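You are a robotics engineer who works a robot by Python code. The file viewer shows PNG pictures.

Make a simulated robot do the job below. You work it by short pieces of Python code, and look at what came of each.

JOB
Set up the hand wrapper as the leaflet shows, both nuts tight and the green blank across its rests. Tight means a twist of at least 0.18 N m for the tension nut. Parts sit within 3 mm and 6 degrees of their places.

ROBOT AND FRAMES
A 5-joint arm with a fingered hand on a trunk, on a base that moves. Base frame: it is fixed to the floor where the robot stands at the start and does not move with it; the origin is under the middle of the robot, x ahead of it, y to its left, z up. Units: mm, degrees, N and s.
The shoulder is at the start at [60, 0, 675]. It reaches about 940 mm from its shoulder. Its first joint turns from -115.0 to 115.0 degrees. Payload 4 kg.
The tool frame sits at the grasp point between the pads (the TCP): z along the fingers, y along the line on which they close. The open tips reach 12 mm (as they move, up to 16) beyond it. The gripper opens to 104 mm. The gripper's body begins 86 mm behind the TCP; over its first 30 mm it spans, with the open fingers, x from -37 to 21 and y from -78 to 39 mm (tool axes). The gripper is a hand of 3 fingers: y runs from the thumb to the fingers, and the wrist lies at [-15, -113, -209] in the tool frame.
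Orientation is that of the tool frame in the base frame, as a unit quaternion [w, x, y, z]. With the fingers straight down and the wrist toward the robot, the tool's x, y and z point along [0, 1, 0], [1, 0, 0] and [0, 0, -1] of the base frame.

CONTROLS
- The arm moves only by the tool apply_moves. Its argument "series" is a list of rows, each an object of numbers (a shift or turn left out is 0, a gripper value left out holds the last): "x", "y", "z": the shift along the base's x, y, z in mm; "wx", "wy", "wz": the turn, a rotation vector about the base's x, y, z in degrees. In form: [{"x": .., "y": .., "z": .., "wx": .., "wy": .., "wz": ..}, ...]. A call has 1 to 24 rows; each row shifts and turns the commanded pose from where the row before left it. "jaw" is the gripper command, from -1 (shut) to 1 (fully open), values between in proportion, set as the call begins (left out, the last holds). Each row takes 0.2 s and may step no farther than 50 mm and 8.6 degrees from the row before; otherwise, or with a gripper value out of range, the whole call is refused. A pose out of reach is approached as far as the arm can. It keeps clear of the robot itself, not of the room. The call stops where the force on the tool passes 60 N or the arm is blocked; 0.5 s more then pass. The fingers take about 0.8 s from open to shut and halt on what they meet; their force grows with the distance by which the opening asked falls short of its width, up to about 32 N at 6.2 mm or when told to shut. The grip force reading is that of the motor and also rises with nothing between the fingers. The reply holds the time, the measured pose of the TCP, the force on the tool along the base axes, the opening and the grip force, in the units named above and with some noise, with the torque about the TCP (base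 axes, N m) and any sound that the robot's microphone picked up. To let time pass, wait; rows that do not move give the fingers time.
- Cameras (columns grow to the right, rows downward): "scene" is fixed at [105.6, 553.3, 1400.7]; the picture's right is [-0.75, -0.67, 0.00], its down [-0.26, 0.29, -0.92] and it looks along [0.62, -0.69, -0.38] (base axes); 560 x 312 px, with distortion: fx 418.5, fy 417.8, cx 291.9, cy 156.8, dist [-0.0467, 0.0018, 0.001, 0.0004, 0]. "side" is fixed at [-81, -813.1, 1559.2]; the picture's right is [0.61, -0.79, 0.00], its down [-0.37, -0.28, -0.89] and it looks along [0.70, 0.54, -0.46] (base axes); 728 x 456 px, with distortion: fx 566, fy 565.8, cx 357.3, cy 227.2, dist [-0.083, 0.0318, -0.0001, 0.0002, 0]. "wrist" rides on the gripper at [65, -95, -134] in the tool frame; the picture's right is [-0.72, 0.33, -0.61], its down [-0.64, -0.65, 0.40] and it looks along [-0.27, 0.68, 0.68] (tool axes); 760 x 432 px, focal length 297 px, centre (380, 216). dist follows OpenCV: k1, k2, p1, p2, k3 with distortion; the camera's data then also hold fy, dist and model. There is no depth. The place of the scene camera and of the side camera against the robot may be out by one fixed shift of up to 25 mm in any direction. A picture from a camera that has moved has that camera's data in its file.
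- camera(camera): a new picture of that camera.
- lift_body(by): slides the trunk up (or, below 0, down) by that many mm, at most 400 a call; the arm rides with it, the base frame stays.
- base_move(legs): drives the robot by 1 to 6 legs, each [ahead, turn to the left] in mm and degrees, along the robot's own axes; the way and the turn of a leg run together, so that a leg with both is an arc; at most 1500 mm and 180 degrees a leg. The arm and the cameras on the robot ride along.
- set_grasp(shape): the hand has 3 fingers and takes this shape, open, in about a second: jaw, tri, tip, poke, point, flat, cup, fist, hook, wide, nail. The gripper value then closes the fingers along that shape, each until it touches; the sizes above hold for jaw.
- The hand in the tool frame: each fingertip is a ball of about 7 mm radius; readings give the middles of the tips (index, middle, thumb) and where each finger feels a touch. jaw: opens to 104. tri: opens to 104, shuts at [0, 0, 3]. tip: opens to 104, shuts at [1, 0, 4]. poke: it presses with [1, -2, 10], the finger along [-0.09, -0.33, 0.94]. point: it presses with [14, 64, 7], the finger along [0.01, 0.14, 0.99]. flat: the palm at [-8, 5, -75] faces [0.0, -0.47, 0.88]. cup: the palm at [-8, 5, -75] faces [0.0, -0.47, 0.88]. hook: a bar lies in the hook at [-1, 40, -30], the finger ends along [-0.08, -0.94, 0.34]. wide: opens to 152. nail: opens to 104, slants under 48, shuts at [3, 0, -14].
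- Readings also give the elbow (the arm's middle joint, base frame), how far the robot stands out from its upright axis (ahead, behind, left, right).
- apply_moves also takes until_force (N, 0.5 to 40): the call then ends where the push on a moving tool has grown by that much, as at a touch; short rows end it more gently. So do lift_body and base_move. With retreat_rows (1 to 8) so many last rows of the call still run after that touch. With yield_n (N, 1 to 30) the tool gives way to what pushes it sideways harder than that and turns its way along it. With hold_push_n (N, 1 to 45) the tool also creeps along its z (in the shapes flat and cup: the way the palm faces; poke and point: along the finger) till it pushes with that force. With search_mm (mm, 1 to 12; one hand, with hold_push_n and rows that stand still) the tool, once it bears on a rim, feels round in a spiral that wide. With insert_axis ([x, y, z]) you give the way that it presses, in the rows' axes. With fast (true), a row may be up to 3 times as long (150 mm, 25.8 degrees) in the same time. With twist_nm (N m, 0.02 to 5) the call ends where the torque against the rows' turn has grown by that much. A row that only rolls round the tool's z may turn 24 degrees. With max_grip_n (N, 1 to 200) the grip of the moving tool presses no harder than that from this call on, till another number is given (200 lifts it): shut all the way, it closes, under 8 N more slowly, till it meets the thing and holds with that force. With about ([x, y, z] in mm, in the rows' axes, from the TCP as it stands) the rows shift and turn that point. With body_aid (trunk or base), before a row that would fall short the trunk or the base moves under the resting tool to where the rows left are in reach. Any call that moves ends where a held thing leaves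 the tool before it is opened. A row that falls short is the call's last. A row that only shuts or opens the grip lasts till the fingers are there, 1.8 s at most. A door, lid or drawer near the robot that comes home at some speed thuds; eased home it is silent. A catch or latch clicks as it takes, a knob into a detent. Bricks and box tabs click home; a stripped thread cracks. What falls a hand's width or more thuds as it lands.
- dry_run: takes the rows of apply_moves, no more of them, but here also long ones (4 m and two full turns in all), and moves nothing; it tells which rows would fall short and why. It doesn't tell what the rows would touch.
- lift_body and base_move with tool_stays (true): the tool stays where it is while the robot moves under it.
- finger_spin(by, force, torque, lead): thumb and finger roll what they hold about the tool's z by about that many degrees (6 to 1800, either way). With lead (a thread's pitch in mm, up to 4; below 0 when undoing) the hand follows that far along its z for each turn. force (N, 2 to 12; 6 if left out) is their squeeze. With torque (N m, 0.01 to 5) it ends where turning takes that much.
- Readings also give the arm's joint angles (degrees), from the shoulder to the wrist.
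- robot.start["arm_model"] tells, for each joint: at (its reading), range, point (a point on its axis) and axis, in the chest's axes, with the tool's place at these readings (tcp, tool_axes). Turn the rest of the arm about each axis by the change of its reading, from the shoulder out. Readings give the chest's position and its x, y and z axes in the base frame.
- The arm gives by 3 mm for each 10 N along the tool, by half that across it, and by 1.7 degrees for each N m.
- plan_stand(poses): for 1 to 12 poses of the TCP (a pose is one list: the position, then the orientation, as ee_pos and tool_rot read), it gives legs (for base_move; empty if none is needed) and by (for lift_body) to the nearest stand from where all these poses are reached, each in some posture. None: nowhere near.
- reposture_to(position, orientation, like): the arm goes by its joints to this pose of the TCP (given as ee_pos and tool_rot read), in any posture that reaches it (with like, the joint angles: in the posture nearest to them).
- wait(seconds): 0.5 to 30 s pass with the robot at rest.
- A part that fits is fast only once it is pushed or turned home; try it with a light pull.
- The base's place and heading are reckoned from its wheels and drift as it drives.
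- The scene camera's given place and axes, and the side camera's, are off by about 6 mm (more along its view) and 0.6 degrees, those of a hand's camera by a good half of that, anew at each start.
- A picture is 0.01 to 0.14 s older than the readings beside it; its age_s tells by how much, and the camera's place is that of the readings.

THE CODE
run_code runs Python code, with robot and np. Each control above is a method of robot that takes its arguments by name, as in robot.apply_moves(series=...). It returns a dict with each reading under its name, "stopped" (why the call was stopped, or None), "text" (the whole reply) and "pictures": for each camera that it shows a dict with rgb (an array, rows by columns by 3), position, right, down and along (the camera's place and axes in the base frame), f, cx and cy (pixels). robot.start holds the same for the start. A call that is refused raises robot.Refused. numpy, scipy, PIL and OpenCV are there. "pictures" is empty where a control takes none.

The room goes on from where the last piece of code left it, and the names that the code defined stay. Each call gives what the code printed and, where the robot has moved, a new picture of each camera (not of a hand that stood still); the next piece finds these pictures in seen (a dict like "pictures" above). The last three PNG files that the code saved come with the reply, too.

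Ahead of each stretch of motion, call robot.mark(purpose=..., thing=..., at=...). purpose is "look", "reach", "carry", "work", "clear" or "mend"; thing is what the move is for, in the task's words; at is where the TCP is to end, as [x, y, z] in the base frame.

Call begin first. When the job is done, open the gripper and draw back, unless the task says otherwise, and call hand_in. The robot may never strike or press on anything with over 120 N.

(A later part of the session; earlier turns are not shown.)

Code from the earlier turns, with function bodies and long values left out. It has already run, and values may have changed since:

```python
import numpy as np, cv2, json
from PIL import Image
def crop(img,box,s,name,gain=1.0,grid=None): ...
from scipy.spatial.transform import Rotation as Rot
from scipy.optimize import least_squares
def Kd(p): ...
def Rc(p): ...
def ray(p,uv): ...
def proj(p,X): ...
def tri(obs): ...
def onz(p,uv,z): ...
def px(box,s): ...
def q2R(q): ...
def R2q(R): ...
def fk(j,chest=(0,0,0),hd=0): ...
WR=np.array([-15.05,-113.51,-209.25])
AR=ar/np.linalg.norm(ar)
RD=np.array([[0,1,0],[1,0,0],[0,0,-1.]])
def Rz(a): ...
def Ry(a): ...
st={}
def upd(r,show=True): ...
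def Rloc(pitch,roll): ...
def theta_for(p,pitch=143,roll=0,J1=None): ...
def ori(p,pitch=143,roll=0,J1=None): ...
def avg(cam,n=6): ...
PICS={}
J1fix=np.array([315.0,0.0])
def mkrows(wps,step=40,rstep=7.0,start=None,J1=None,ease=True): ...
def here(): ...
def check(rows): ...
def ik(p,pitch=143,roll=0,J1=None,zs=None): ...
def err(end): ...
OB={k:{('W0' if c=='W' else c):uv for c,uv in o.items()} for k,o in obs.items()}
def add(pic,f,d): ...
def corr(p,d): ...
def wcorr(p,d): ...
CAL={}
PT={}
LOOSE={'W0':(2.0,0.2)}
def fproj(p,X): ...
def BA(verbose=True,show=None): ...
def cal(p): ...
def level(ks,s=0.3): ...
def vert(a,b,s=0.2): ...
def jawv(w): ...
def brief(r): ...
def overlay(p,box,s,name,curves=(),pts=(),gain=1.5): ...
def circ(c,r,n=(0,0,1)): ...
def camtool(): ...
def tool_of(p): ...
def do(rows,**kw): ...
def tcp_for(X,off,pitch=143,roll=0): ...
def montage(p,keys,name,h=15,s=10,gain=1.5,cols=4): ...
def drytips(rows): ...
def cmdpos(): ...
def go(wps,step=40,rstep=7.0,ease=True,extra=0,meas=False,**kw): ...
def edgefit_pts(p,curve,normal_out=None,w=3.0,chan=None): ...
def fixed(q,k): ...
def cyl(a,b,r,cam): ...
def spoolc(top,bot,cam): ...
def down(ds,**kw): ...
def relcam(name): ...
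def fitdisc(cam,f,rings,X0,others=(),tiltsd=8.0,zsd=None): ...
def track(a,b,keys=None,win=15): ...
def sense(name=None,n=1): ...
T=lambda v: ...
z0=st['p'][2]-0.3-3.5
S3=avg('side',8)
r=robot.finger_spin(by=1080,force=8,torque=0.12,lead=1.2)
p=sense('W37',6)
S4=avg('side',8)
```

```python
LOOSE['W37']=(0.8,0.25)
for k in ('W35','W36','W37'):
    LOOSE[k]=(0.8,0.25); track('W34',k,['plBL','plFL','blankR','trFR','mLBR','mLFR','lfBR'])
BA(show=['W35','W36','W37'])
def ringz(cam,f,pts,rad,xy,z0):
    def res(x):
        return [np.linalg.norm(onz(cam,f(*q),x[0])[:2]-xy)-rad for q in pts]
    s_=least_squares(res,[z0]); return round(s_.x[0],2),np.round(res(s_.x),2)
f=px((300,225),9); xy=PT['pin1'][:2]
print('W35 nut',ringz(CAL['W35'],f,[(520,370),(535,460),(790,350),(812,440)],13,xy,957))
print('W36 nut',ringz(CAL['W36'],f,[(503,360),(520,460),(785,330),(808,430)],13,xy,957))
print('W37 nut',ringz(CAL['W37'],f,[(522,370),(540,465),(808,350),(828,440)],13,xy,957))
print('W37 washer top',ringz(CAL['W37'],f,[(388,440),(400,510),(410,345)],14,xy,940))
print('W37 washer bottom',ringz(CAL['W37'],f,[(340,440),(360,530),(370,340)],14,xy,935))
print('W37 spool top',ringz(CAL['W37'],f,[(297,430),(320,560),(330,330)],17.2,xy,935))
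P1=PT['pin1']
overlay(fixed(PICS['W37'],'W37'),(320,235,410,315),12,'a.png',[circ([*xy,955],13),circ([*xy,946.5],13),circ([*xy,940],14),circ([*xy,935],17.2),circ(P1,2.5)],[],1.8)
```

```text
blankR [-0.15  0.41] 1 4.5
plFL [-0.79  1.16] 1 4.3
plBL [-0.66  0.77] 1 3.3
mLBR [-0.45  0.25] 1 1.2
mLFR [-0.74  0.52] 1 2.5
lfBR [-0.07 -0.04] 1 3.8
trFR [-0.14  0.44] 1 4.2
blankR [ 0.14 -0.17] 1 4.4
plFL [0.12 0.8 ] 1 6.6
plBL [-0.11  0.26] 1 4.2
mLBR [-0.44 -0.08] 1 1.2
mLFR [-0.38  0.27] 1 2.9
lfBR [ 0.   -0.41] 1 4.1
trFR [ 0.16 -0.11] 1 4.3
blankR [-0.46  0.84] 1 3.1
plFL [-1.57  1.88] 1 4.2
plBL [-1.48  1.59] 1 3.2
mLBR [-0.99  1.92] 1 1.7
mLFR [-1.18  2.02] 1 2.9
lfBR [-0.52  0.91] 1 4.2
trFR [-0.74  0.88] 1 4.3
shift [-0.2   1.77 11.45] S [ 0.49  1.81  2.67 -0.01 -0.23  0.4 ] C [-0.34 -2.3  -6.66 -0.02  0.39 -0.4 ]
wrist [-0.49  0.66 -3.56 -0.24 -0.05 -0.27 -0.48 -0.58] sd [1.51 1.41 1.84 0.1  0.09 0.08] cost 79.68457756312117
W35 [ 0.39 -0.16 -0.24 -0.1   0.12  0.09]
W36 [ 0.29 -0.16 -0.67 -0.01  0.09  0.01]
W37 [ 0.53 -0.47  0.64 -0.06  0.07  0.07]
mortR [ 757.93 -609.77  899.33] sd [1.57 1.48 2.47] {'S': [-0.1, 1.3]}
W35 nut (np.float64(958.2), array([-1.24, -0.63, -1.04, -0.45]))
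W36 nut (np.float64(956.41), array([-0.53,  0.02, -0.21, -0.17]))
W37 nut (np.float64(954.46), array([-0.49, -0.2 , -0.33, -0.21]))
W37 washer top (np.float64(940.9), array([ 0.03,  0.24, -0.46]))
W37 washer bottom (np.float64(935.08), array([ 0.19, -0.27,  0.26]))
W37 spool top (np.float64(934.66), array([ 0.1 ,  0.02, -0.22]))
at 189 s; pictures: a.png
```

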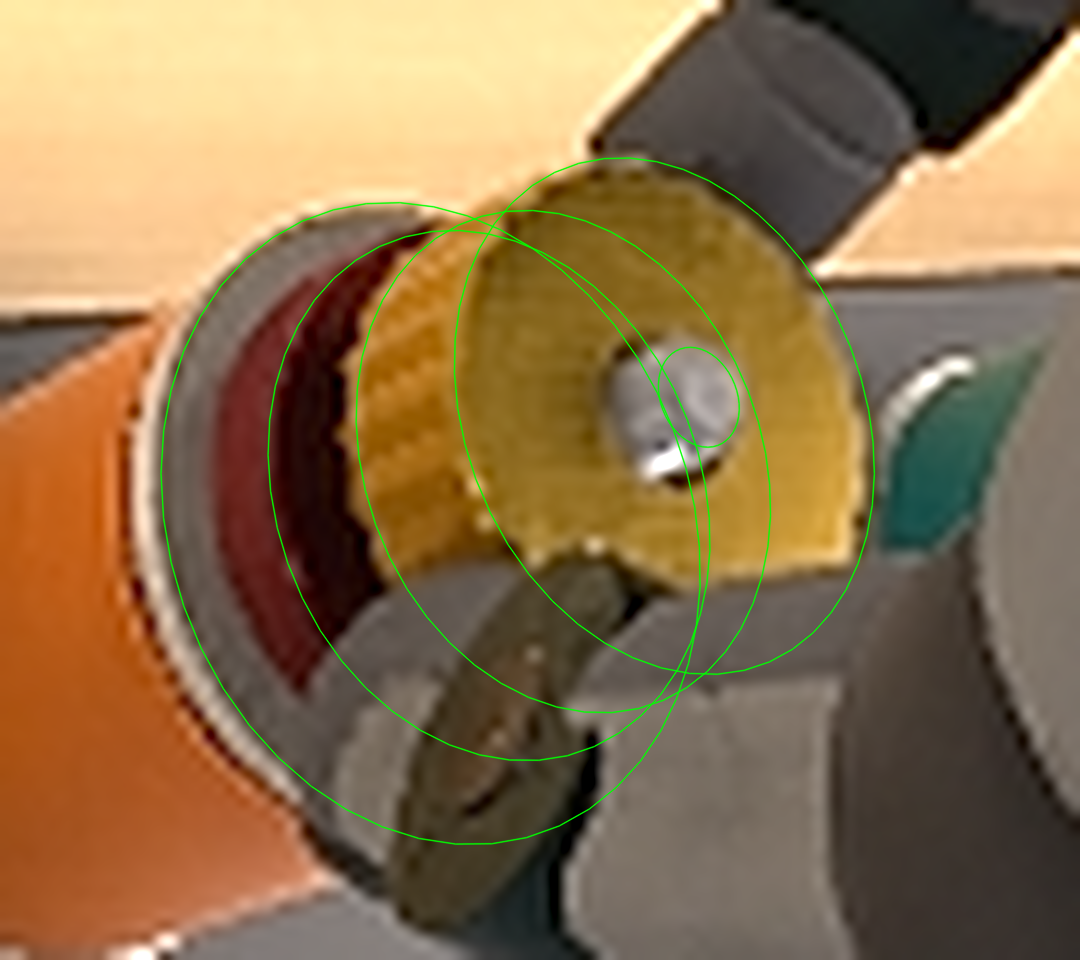

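```python
from scipy.optimize import brentq
def Rt(phi): return RD@Rot.from_rotvec([0,np.radians(phi),0]).as_matrix()
def pose_tilt(Xw,xt,phi,J1=None):
    J1=J1fix if J1 is None else np.array(J1,float); Xw=np.array(Xw,float); xt=np.array(xt,float)
    def f(th):
        R=Rz(th)@Rt(phi); w=Xw+R@(WR-xt); a=R@AR; d=w[:2]-J1
        return (d[0]*a[1]-d[1]*a[0])/np.linalg.norm(d)
    d=Xw[:2]-J1; t0=np.degrees(np.arctan2(d[1],d[0]))-np.degrees(np.arctan(AR[2]*np.sin(np.radians(phi))/AR[1]))
    th=brentq(f,t0-25,t0+25); R=Rz(th)@Rt(phi)
    return Xw-R@xt,R,th
def rows_of(poses):
    rows=[]
    for (p0,R0),(p1,R1) in zip(poses[:-1],poses[1:]):
        dp=p1-p0; dw=np.degrees(Rot.from_matrix(R1@R0.T).as_rotvec())
        rows.append(dict(x=float(dp[0]),y=float(dp[1]),z=float(dp[2]),wx=float(dw[0]),wy=float(dw[1]),wz=float(dw[2])))
    return rows
piv=np.array([-0.2,-0.5,3.6]); Xp=st['p']+st['R']@piv
fam=[pose_tilt(Xp,piv,ph) for ph in np.arange(0,24.1,1.2)]
print([round(q[2],1) for q in fam])
rows=rows_of([q[:2] for q in fam]); print(rows[0],rows[-1]); print(check(rows))
```

```text
[-46.8, -48.6, -50.3, -52.0, -53.7, -55.4, -57.1, -58.7, -60.4, -62.0, -63.6, -65.1, -66.6, -68.1, -69.5, -70.9, -72.3, -73.6, -74.9, -76.1, -77.4]
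{'x': -0.06367835685807677, 'y': -0.06461174937953729, 'z': 0.003398944486093569, 'wx': 0.807778200342005, 'wy': -0.8874709262709121, 'wz': -1.736733444865512} {'x': -0.08528391651736911, 'y': 0.006958832081295441, 'z': -0.02609948688041186, 'wx': 0.27508762003776266, 'wy': -1.1680669298802244, 'wz': -1.2103276739364075}
(True, 'every row is in reach\nfingertips at the last pose, as now bent (base frame): [[684.0, -382.0, 950.0], [648.0, -372.0, 1003.0], [676.0, -348.0, 951.0]]')
at 189 s; pictures: scene, wrist, side
```

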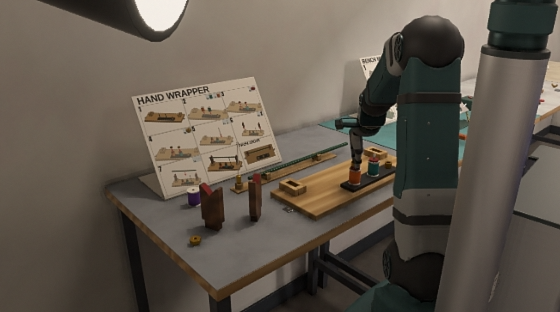

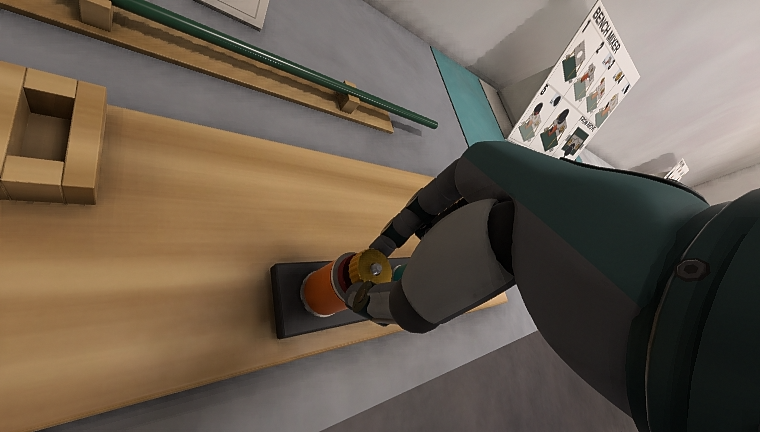

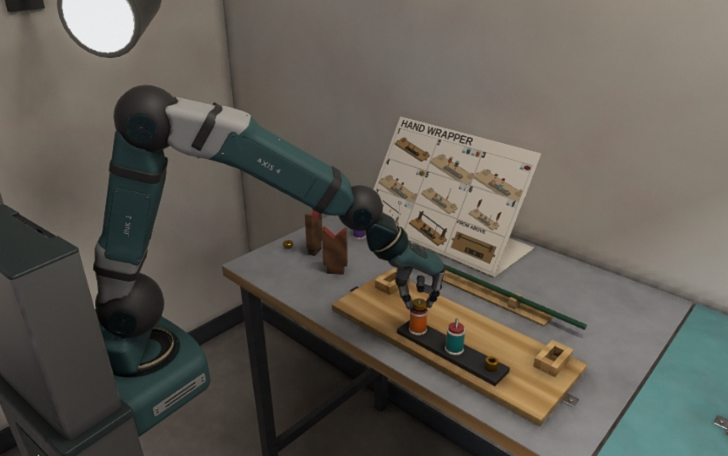

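```python
robot.mark(purpose='work',thing='tension nut',at=st['p'].tolist())
r=do([dict(x=0.0)]*2,jaw=-1,max_grip_n=24)
p=sense('W38',3)
r=do(rows[:10],twist_nm=0.22)
p=sense('W39',4)
print(np.degrees(Rot.from_matrix(st['R']@PICS['W38']['toolR'].T).as_rotvec()))
a=cv2.resize(PICS['W38']['f32'][225:325,320:420],None,fx=7,fy=7,interpolation=cv2.INTER_LANCZOS4); b=cv2.resize(p['f32'][225:325,320:420],None,fx=7,fy=7,interpolation=cv2.INTER_LANCZOS4)
Image.fromarray(np.clip(np.hstack([a,b])*1.8,0,255).astype(np.uint8)).save('a.png')
```

```text
t: 189.2 | ee_pos: [680.9, -367.3, 952.9] | tool_rot: [0.0, 0.93, 0.368, -0.001] | ft_force: [-1.3, -1.0, -0.7] | mean force: [0.05, -0.96, -0.2] | moment: [-0.03, -0.01, -0.05] | grip_width: 19.5 | finger_force: 24.0 | fingertips: [[1.5, 16.3, 3.4], [-8.2, -2.0, -58.6], [0.2, -18.0, 3.4]] | touch: [[1.5, 11.9, 4.0], -, [0.1, -12.9, 3.3]] | joint angles: [46.8, 8.9, 0.0, 114.8, 0.0, 19.4, -0.1]
tcp [ 679.9  -367.62  952.29]
t: 192.3 | ee_pos: [680.8, -367.0, 952.8] | tool_rot: [-0.025, 0.967, 0.232, 0.097] | ft_force: [-0.9, -1.9, 0.6] | moment: [0.0, 0.02, 0.18] | grip_width: 17.9 | finger_force: 23.9 | fingertips: [[0.1, 15.9, 4.0], [-8.2, -2.0, -58.6], [-1.2, -18.2, 1.9]] | touch: [[1.0, 11.6, 4.0], -, [0.2, -12.4, 3.6]] | joint angles: [48.0, 7.8, 0.0, 117.5, 0.0, 16.4, 18.9]
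tcp [ 680.37 -367.75  953.4 ]
[  6.8   -9.45 -16.22]
at 192 s; pictures: scene, wrist, side, a.png
```

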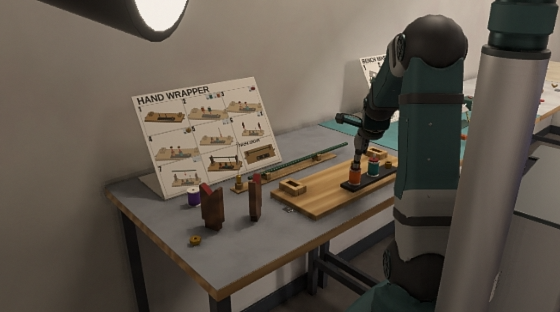

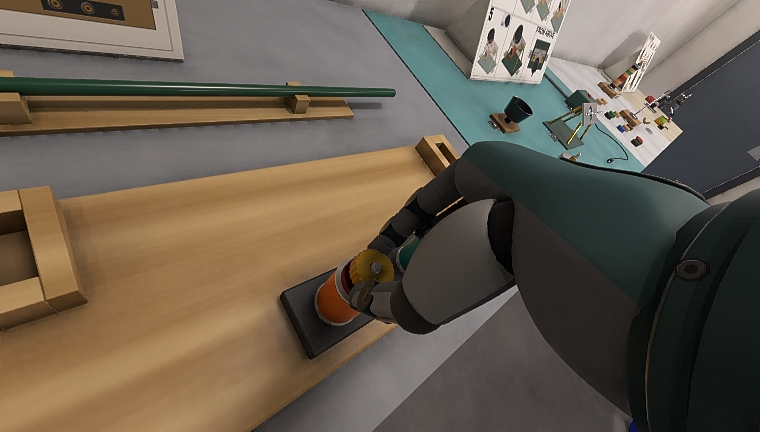

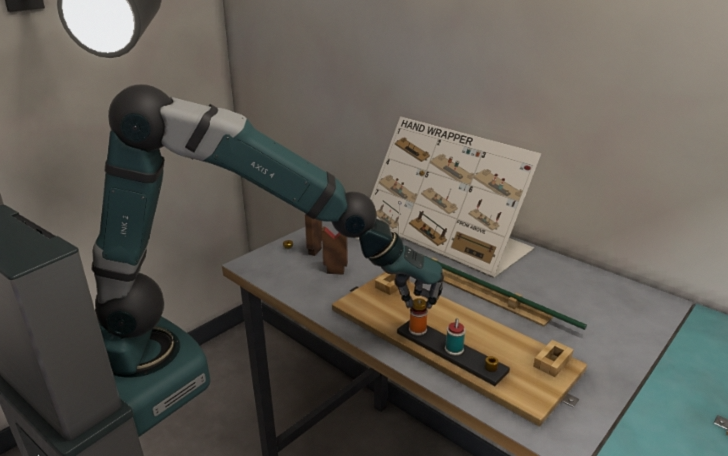

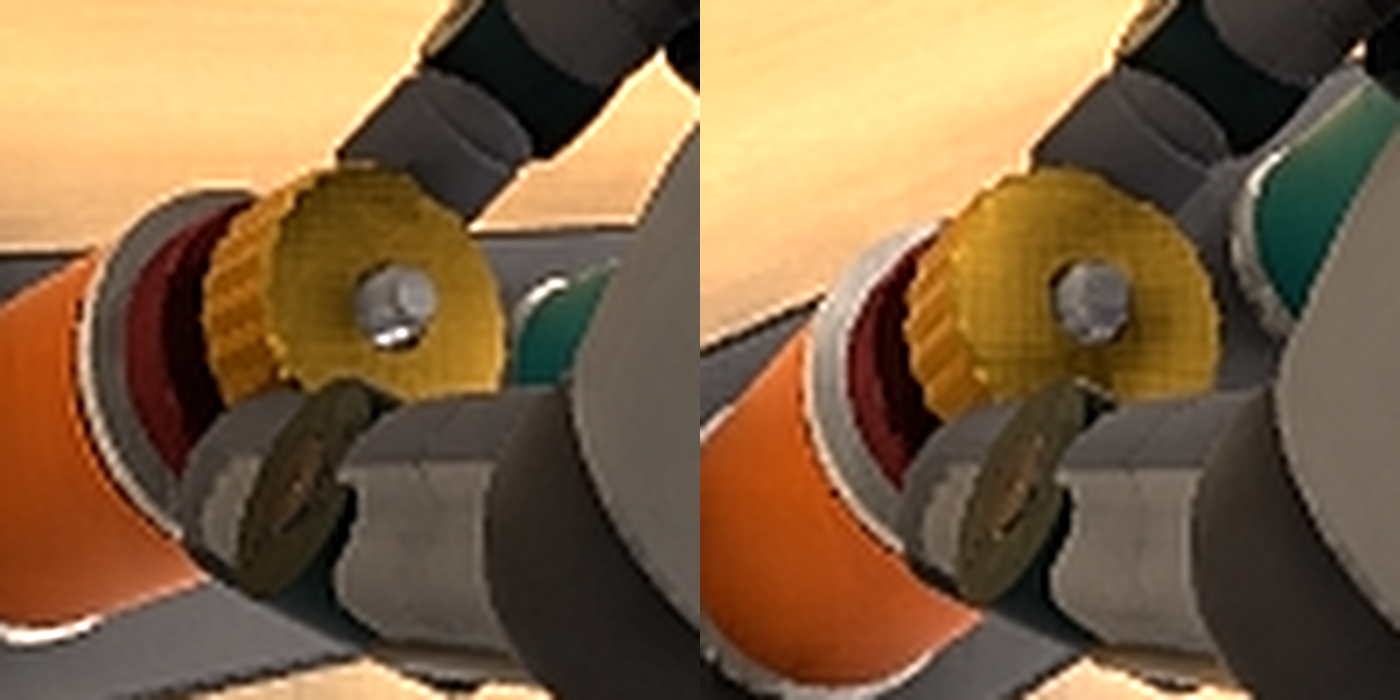

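```python
r=do(rows[10:20],twist_nm=0.09)
p=sense('W40',4)
print(np.degrees(Rot.from_matrix(st['R']@PICS['W38']['toolR'].T).as_rotvec()))
M=[r['moment']]
for i in range(3):
    r=robot.wait(seconds=0.5); upd(r,False); M.append(r['moment'])
brief(r); print(M,np.mean(M,0))
a=cv2.resize(PICS['W39']['f32'][225:325,320:420],None,fx=7,fy=7,interpolation=cv2.INTER_LANCZOS4); b=cv2.resize(p['f32'][225:325,320:420],None,fx=7,fy=7,interpolation=cv2.INTER_LANCZOS4)
Image.fromarray(np.clip(np.hstack([a,b])*1.8,0,255).astype(np.uint8)).save('a.png')
```

```text
t: 194.9 | ee_pos: [684.1, -374.3, 954.3] | tool_rot: [-0.021, 0.973, 0.127, 0.192] | ft_force: [6.8, -9.7, -1.0] | moment: [-0.04, 0.0, 0.01] | grip_width: 8.0 | finger_force: 23.5 | fingertips: [[1.0, 8.3, 3.0], [-8.2, -2.0, -58.6], [10.1, 7.3, -4.4]] | touch: [[3.7, 7.6, 1.0], -, -] | joint angles: [48.9, 6.8, 0.0, 121.4, 0.0, 9.0, 33.8] | stopped in row 9: the held thing left the tool; the commanded pose is now the measured one
tcp [ 683.26 -374.28  954.08]
[ 10.47 -19.96 -28.06]
t: 196.9 | ee_pos: [683.7, -374.0, 954.2] | tool_rot: [-0.019, 0.973, 0.126, 0.191] | ft_force: [6.1, -10.6, -1.7] | mean force: [6.49, -9.71, -0.87] | moment: [-0.02, -0.03, 0.0] | grip_width: 3.5 | finger_force: 24.2 | fingertips: [[0.7, 7.9, 3.7], [-8.2, -2.0, -58.6], [9.1, 8.0, -3.3]] | touch: [[2.2, 7.1, 1.0], -, -] | joint angles: [49.0, 6.7, 0.0, 121.4, 0.0, 9.0, 33.8]
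[[-0.04, 0.0, 0.01], [0.02, 0.01, 0.02], [-0.03, -0.01, 0.0], [-0.02, -0.03, 0.0]] [-0.02 -0.01  0.01]
at 197 s; pictures: scene, wrist, side, a.png
```

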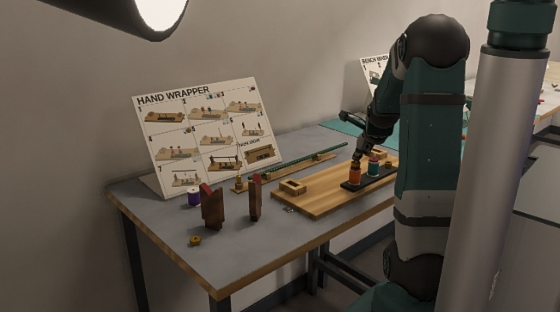

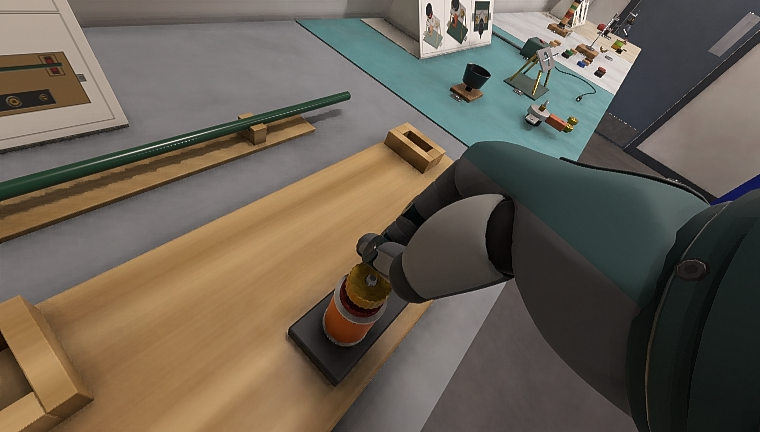

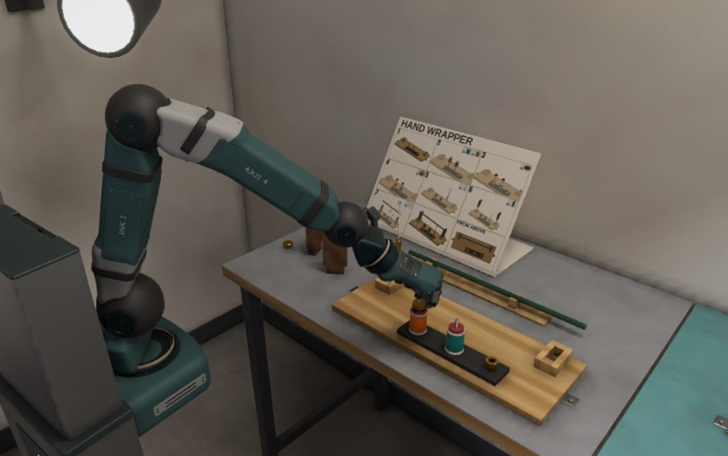

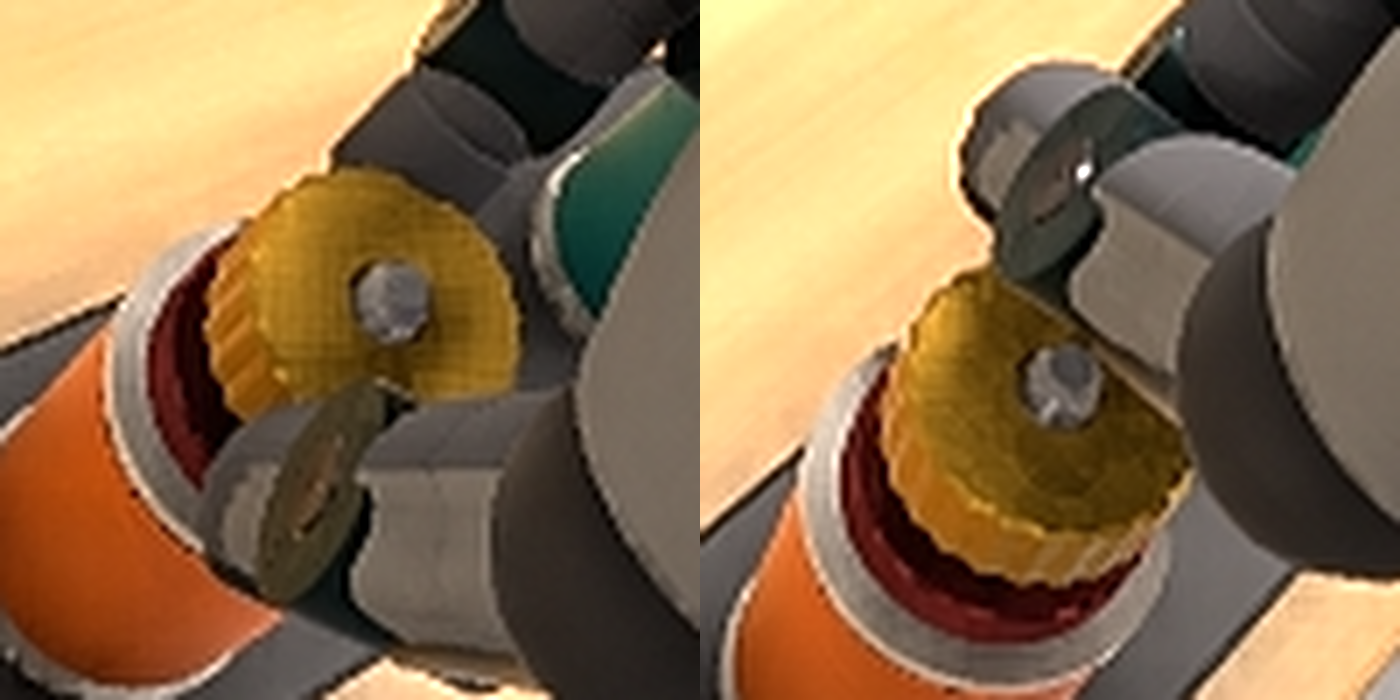

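```python
def unwrap(cam,img,uvpin,ztop=954.5,zs=np.linspace(-9.5,1.5,45),az=np.arange(-30,200,0.5),pin=None):
    pin=PT['pin1'] if pin is None else pin
    sh=np.array(uvpin)-fproj(cam,pin)
    A,Z=np.meshgrid(np.radians(az),zs[::-1])
    X=np.stack([pin[0]+13*np.cos(A),pin[1]+13*np.sin(A),ztop+Z],-1)
    uv=(fproj(cam,X)+sh).astype(np.float32)
    return cv2.remap(img,uv[...,0],uv[...,1],cv2.INTER_CUBIC),sh
f=px((320,225),7)
ims=[]
for k,u in (('W38',f(410,298)),('W39',f(400,289)),('W40',f(372,372))):
    im,sh=unwrap(cal(PICS[k]),PICS[k]['f32'],u,az=np.arange(-10,170,0.5)); print(k,sh)
    im=cv2.resize(im,None,fx=4,fy=4,interpolation=cv2.INTER_CUBIC); im=np.clip(im*2.2,0,255).astype(np.uint8).copy()
    for a in range(0,170,10): cv2.line(im,((a+10)*8,0),((a+10)*8,10),(0,255,255),1); cv2.putText(im,str(a),((a+10)*8-10,24),0,0.4,(0,255,255),1)
    ims.append(im)
Image.fromarray(np.vstack(ims)).save('a.png')
p=sense('W41',8); crop(p['f32'],(320,215,430,325),9,'b.png',1.8)
S4=avg('side',8); crop(S4['f32'],(395,270,450,325),16,'c.png',1.6)
```

```text
W38 [-0.36  1.62]
W39 [ 0.85 -0.24]
W40 [1.31 1.02]
at 197 s; pictures: a.png, b.png, c.png
```

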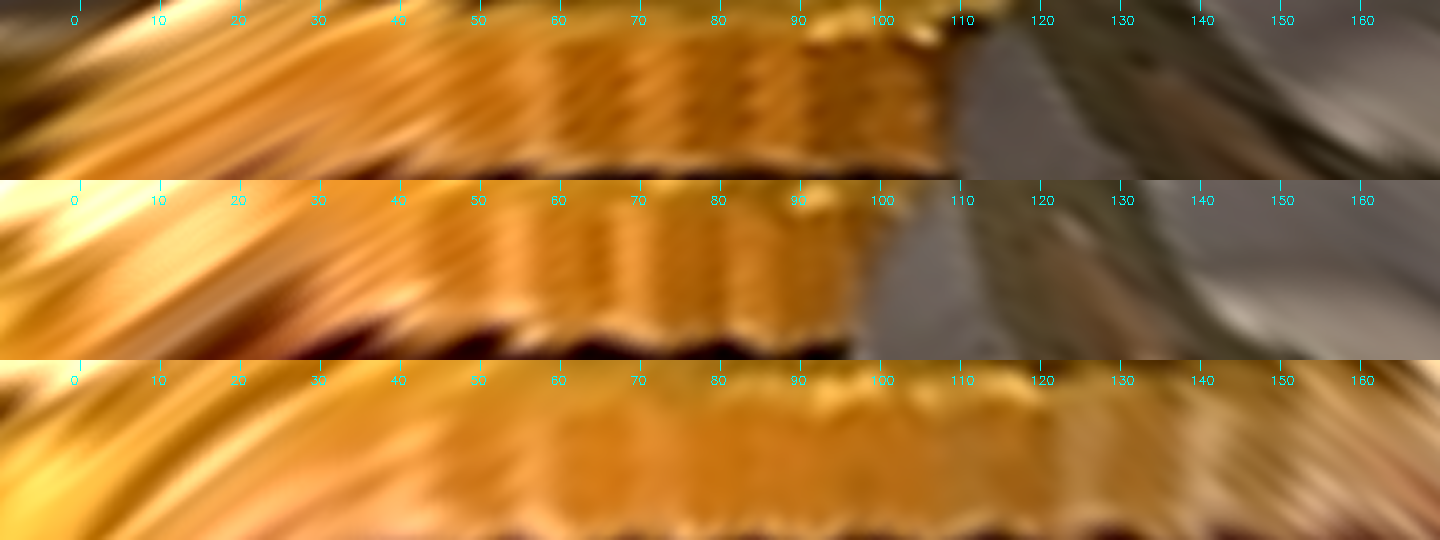

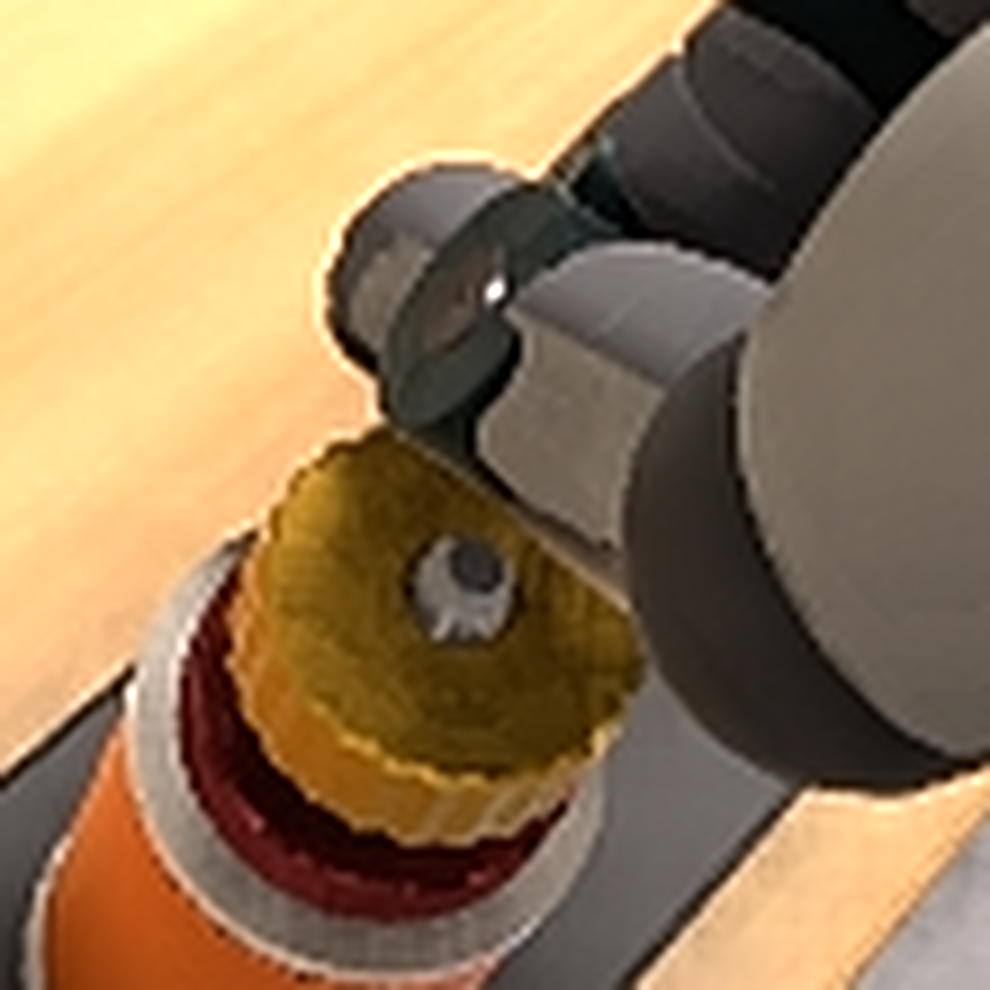

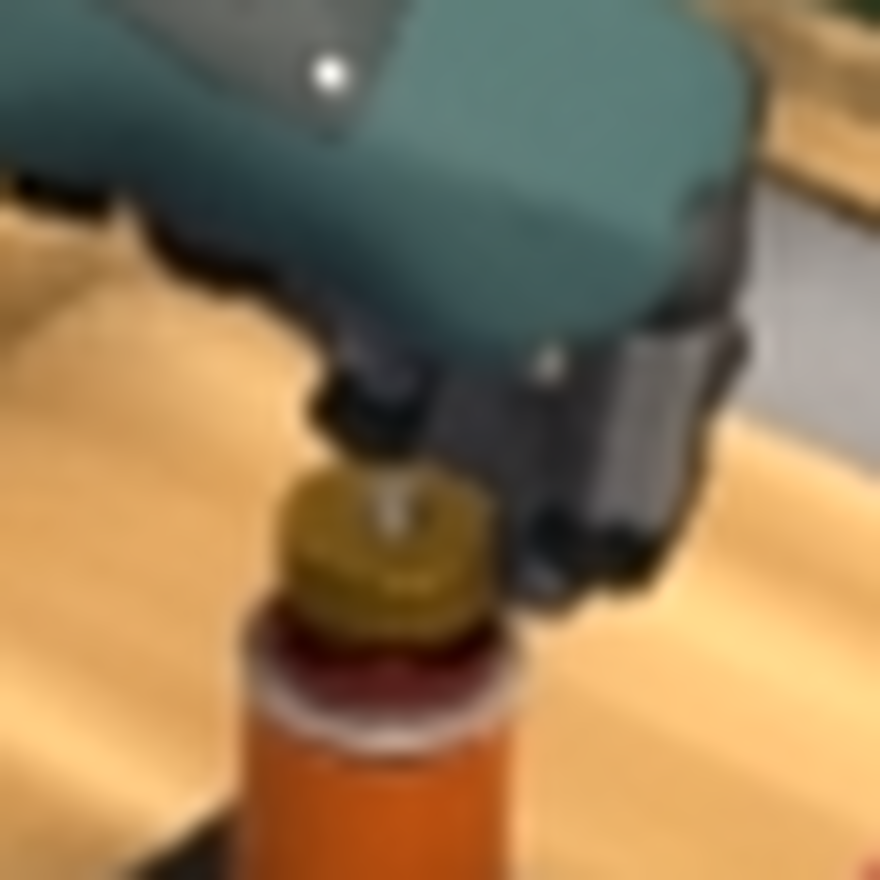

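```python
def topview(cam,img,z,c,half=17,n=500):
    g=np.linspace(-half,half,n); X,Y=np.meshgrid(g,g[::-1])
    P=np.stack([c[0]+X,c[1]+Y,np.full_like(X,z)],-1); uv=fproj(cam,P).astype(np.float32)
    return cv2.remap(img,uv[...,0],uv[...,1],cv2.INTER_LANCZOS4)
ims=[]
for k in ('W37','W38','W39','W41'):
    im=np.clip(topview(cal(PICS[k]),PICS[k]['f32'],954.5,PT['pin1'])*2.0,0,255).astype(np.uint8).copy()
    cv2.circle(im,(250,250),int(13/17*250),(0,255,0),1); cv2.drawMarker(im,(250,250),(0,255,255),cv2.MARKER_CROSS,12,1); cv2.putText(im,k,(5,20),0,0.6,(0,0,255),2)
    ims.append(im)
Image.fromarray(np.vstack([np.hstack(ims[:2]),np.hstack(ims[2:])])).save('a.png')
```

```text
at 197 s; pictures: a.png
```

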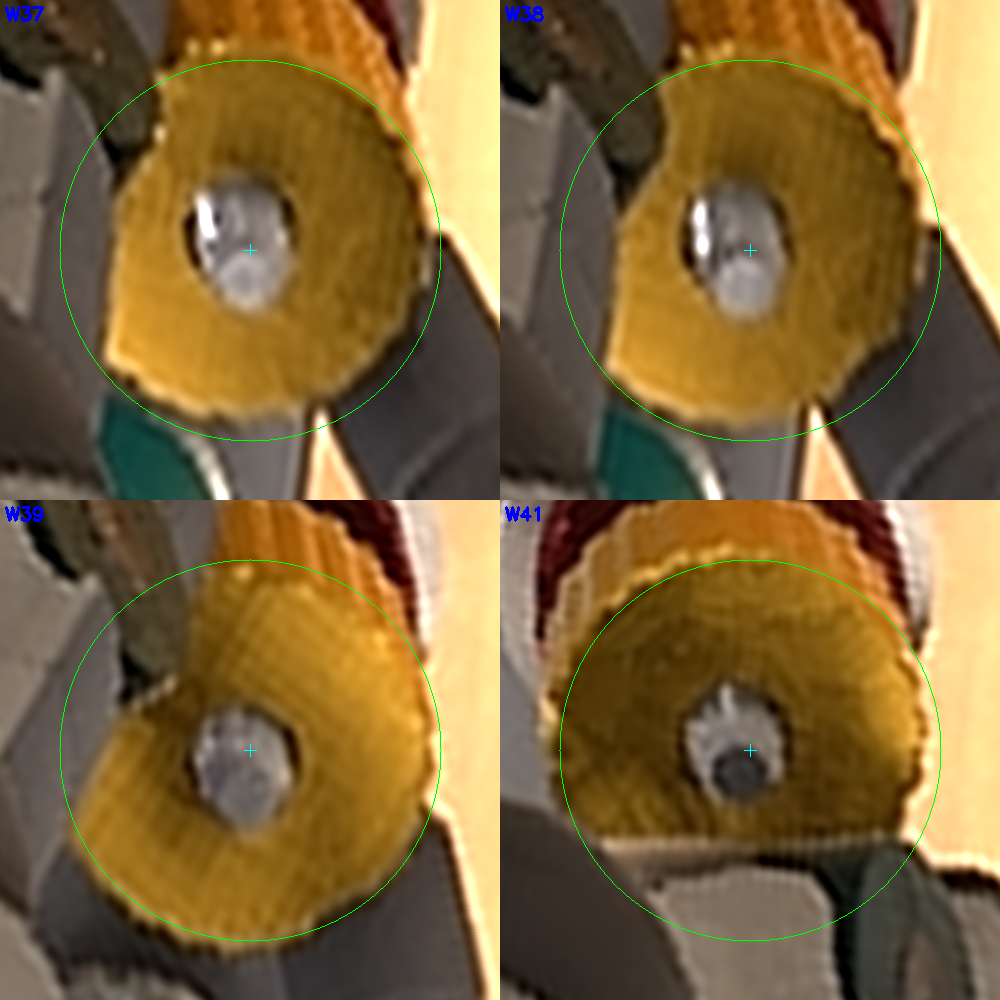

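```python
def rows_to(poses,start=None):
    if start is None: start=(cmdpos(),st['R'].copy())
    return rows_of([start]+[q[:2] for q in poses])
def run(rows,**kw):
    ok,t=check(rows)
    if not ok: print('NOT MOVED',t); return None
    return do(rows,**kw)
print(Xp)
X1=np.array([680.3,-367.5,948.6])
robot.mark(purpose='mend',thing='tension nut',at=[680,-367.5,952])
r=do([dict(x=1.5,y=-2.2,z=2.0),dict(x=0.3,y=-0.4,z=7.0),dict(z=9.0)])
ps=[pose_tilt(X1+[dx,dy,dz],piv,ph) for dx,dy,dz,ph in ((4,-7,21,19),(3,-5,21,15),(2,-3,21,11),(1,-1,21,7),(0,0,21,3),(0,0,20,-1),(0,0,18,-4.5),(0,0,16,-7))]
r=run(rows_to(ps),jaw=jawv(38))
p=sense('W42',5); print(st['p']+st['R']@piv-X1)
overlay(cal(p),(300,215,430,335),8,'a.png',[circ([*PT['pin1'][:2],954.5],13),circ(PT['pin1'],2.2)],[],1.8)
```

```text
[ 679.87 -367.12  948.74]
t: 197.9 | ee_pos: [683.9, -372.3, 972.2] | tool_rot: [-0.022, 0.973, 0.128, 0.191] | ft_force: [0.9, 0.3, 0.6] | moment: [0.02, 0.0, -0.04] | grip_width: 0.0 | finger_force: 24.2 | fingertips: [[1.7, 7.2, 4.3], [-8.4, -4.7, -47.4], [2.0, -3.7, 2.1]] | joint angles: [48.9, 5.3, 0.0, 119.9, 0.0, 12.3, 33.7]
tcp [ 682.9  -373.44  971.58]
t: 200.5 | ee_pos: [680.8, -366.3, 967.6] | tool_rot: [0.027, 0.892, 0.447, -0.054] | ft_force: [0.4, -0.5, -0.3] | moment: [0.0, -0.02, -0.04] | grip_width: 36.8 | finger_force: 0.1 | fingertips: [[0.2, 26.1, 4.2], [-8.4, -4.7, -47.4], [0.6, -27.5, 3.1]] | joint angles: [45.9, 7.7, 0.0, 113.6, 0.0, 21.1, -11.5]
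tcp [ 680.42 -366.56  967.53]
[-0.67  0.73 15.38]
at 201 s; pictures: scene, wrist, side, a.png
```

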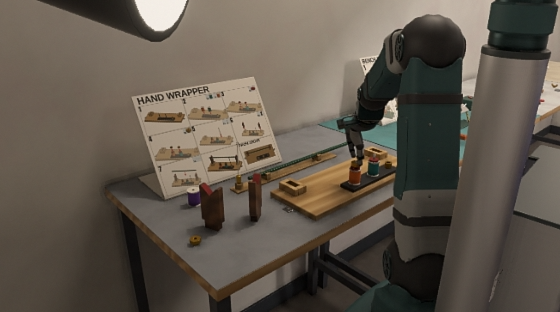

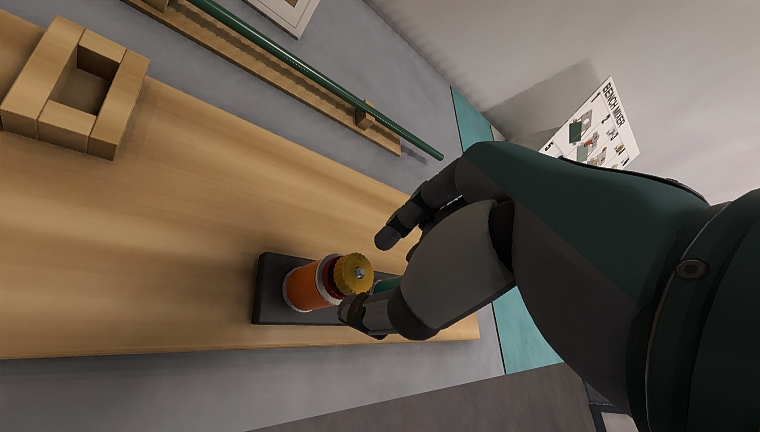

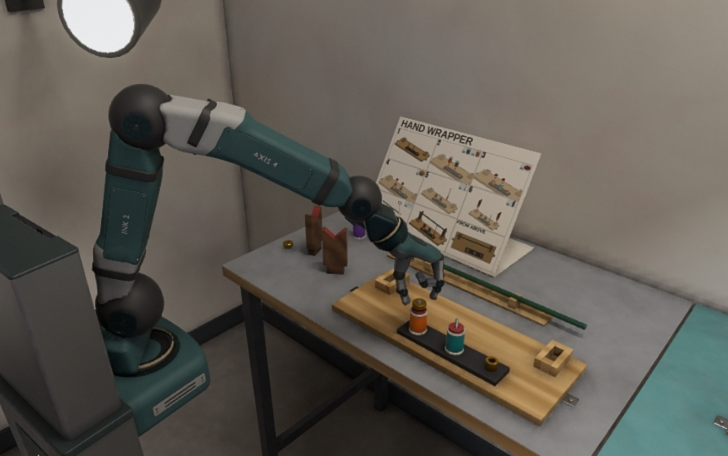

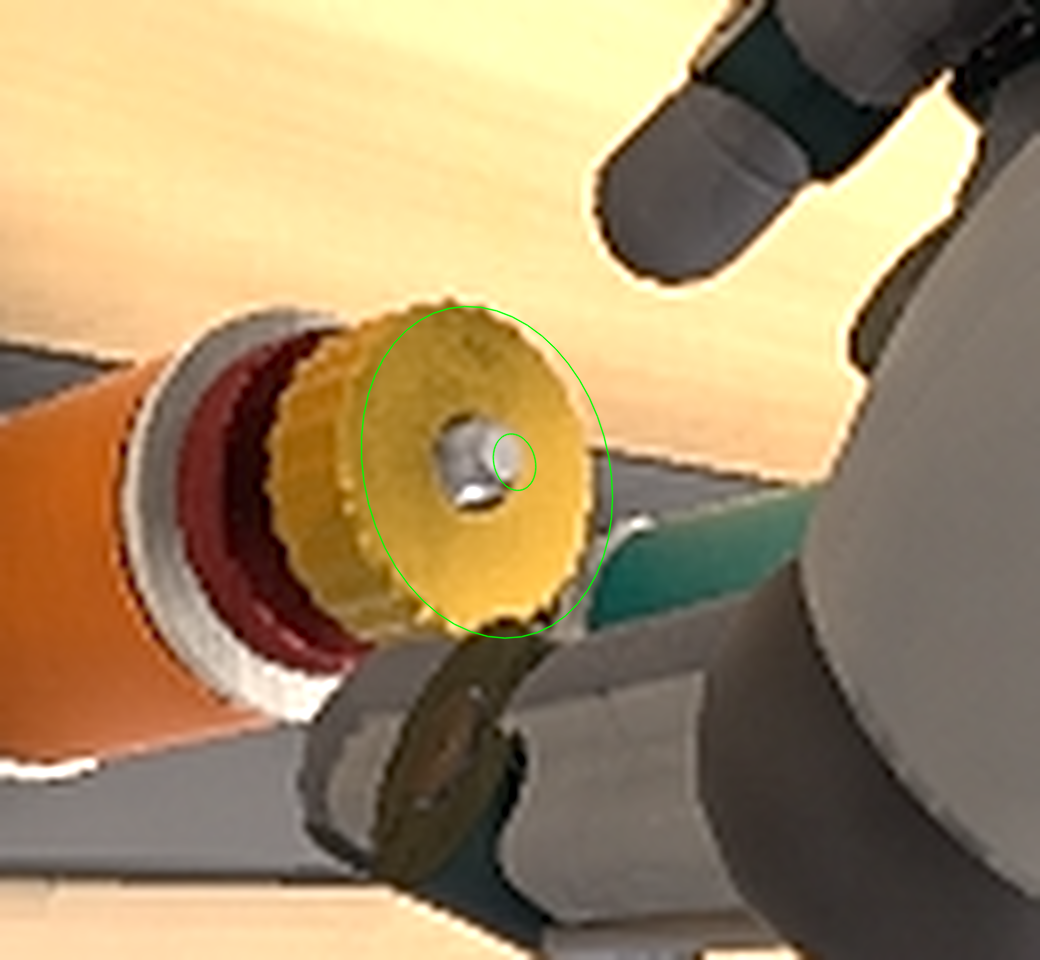

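```python
LOOSE['W42']=(0.8,0.3)
put=montage(cal(p),['plBL','plFL','blankR','trFR','mLBR','mLFR','lfBR','mLBL'],'c.png',h=15,s=10,gain=1.2,cols=4)
```

```text
at 201 s; pictures: c.png
```

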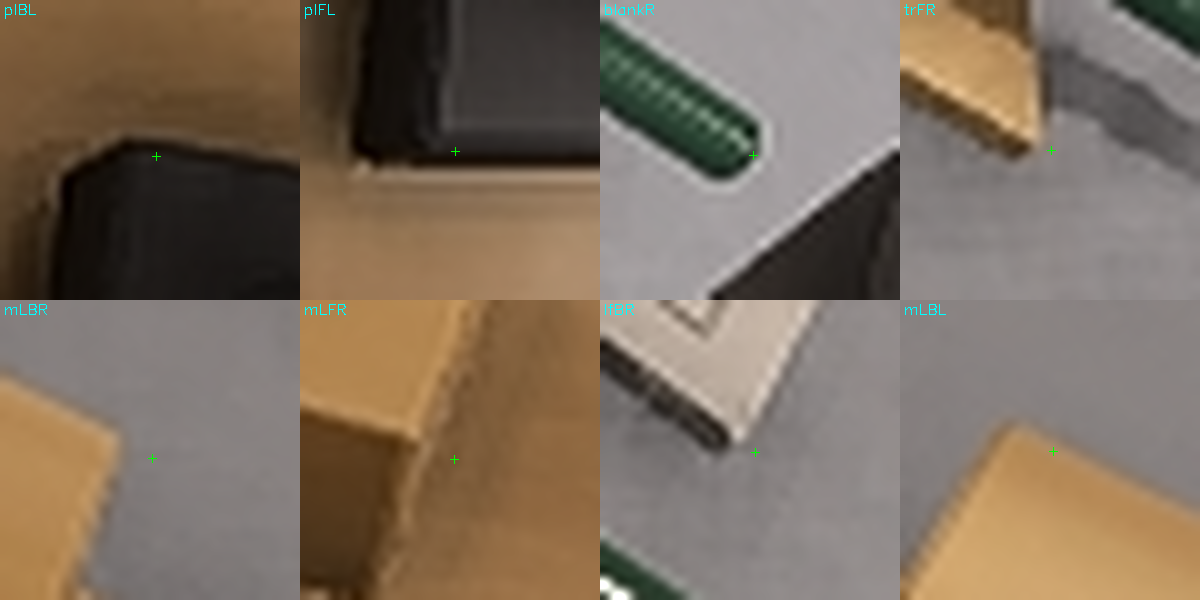

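```python
put('W42',plBL=(130,147),plFL=(440,143),blankR=(742,156),trFR=(1042,146),mLBR=(121,437),mLFR=(418,441),lfBR=(738,440),mLBL=(1015,422)); add('W42',px((300,215),8),dict(pin1=(498,457)))
def resect(name,sp=0.8,sr=0.3,keys=None,verbose=True):
    p0=cal(PICS[name]); ks=[k for k in OB if name in OB[k] and k in PT and (keys is None or k in keys)]
    X=np.array([PT[k] for k in ks]); U=np.array([OB[k][name] for k in ks])
    def res(x): return np.r_[((fproj(wcorr(p0,x),X)-U)/0.4).ravel(),x[:3]/sp,x[3:]/sr]
    s_=least_squares(res,np.zeros(6),loss='soft_l1',f_scale=2.0); c=wcorr(p0,s_.x); CAL[name]=c
    D=Rot.from_rotvec(np.radians(s_.x[3:])).as_matrix(); R=D@p0['toolR']; t=c['position']+D@(p0['tcp']-p0['position'])
    if verbose: print(name,'corr',s_.x,'tcp true',t,'true-read',t-p0['tcp'],'maxres',np.abs(fproj(c,X)-U).max().round(1))
    return t,R
t,R=resect('W42')
pcam=np.array([0.9,1.0,3.6])
N1=np.array([*PT['pin1'][:2],948.8])
d=N1-(t+R@pcam); print('delta',d)
robot.mark(purpose='mend',thing='tension nut',at=(st['p']+d).tolist())
r=run([dict(x=d[0]/2,y=d[1]/2,z=d[2]*0.25)]*2+[dict(z=d[2]*0.25)]*2,until_force=4)
p=sense('W43',5); track('W42','W43',['plBL','plFL','blankR','trFR','mLBR','mLFR','lfBR','mLBL','pin1'])
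t,R=resect('W43'); print('left',N1-(t+R@pcam),(N1-(t+R@pcam))@R)
overlay(fixed(p,'W43'),(320,215,430,325),8,'a.png',[circ([*PT['pin1'][:2],954.5],13),circ(PT['pin1'],2.2)],[t+R@pcam],1.8)
```

```text
W42 corr [-0.28 -0.78 -0.12 -0.21  0.06 -0.04] tcp true [ 679.92 -367.82  967.83] true-read [-0.5  -1.26  0.3 ] maxres 0.9
delta [  0.39  -0.25 -15.35]
t: 201.7 | ee_pos: [682.3, -366.9, 954.0] | tool_rot: [0.027, 0.892, 0.447, -0.054] | ft_force: [-0.1, 0.2, 0.0] | moment: [0.0, 0.05, 0.02] | grip_width: 36.8 | finger_force: 0.1 | fingertips: [[0.2, 26.1, 4.2], [-8.4, -4.7, -47.4], [0.6, -27.5, 3.1]] | joint angles: [45.9, 8.9, 0.0, 114.7, 0.0, 18.8, -11.5]
tcp [ 681.57 -367.48  953.6 ]
pin1 [3.11 0.15] 1 11.1
blankR [ 0.32 -0.93] 1 9.2
plFL [3.52 0.23] 1 5.5
plBL [ 1.66 -0.23] 1 3.6
mLBL [ 0.33 -2.58] 0 -8.634459394531626e+21
mLBR [2.07 0.03] 1 1.6
mLFR [2.3  0.01] 1 2.7
lfBR [ 1.34 -0.19] 1 3.2
trFR [ 1.24 -0.26] 1 6.6
W43 corr [ 0.06  0.13 -1.32 -0.14  0.02 -0.15] tcp true [ 681.26 -367.74  952.58] true-read [-0.31 -0.26 -1.03] maxres 1.8
left [-0.95 -0.33 -0.09] [-0.82 -0.56  0.19]
at 202 s; pictures: scene, wrist, side, a.png
```

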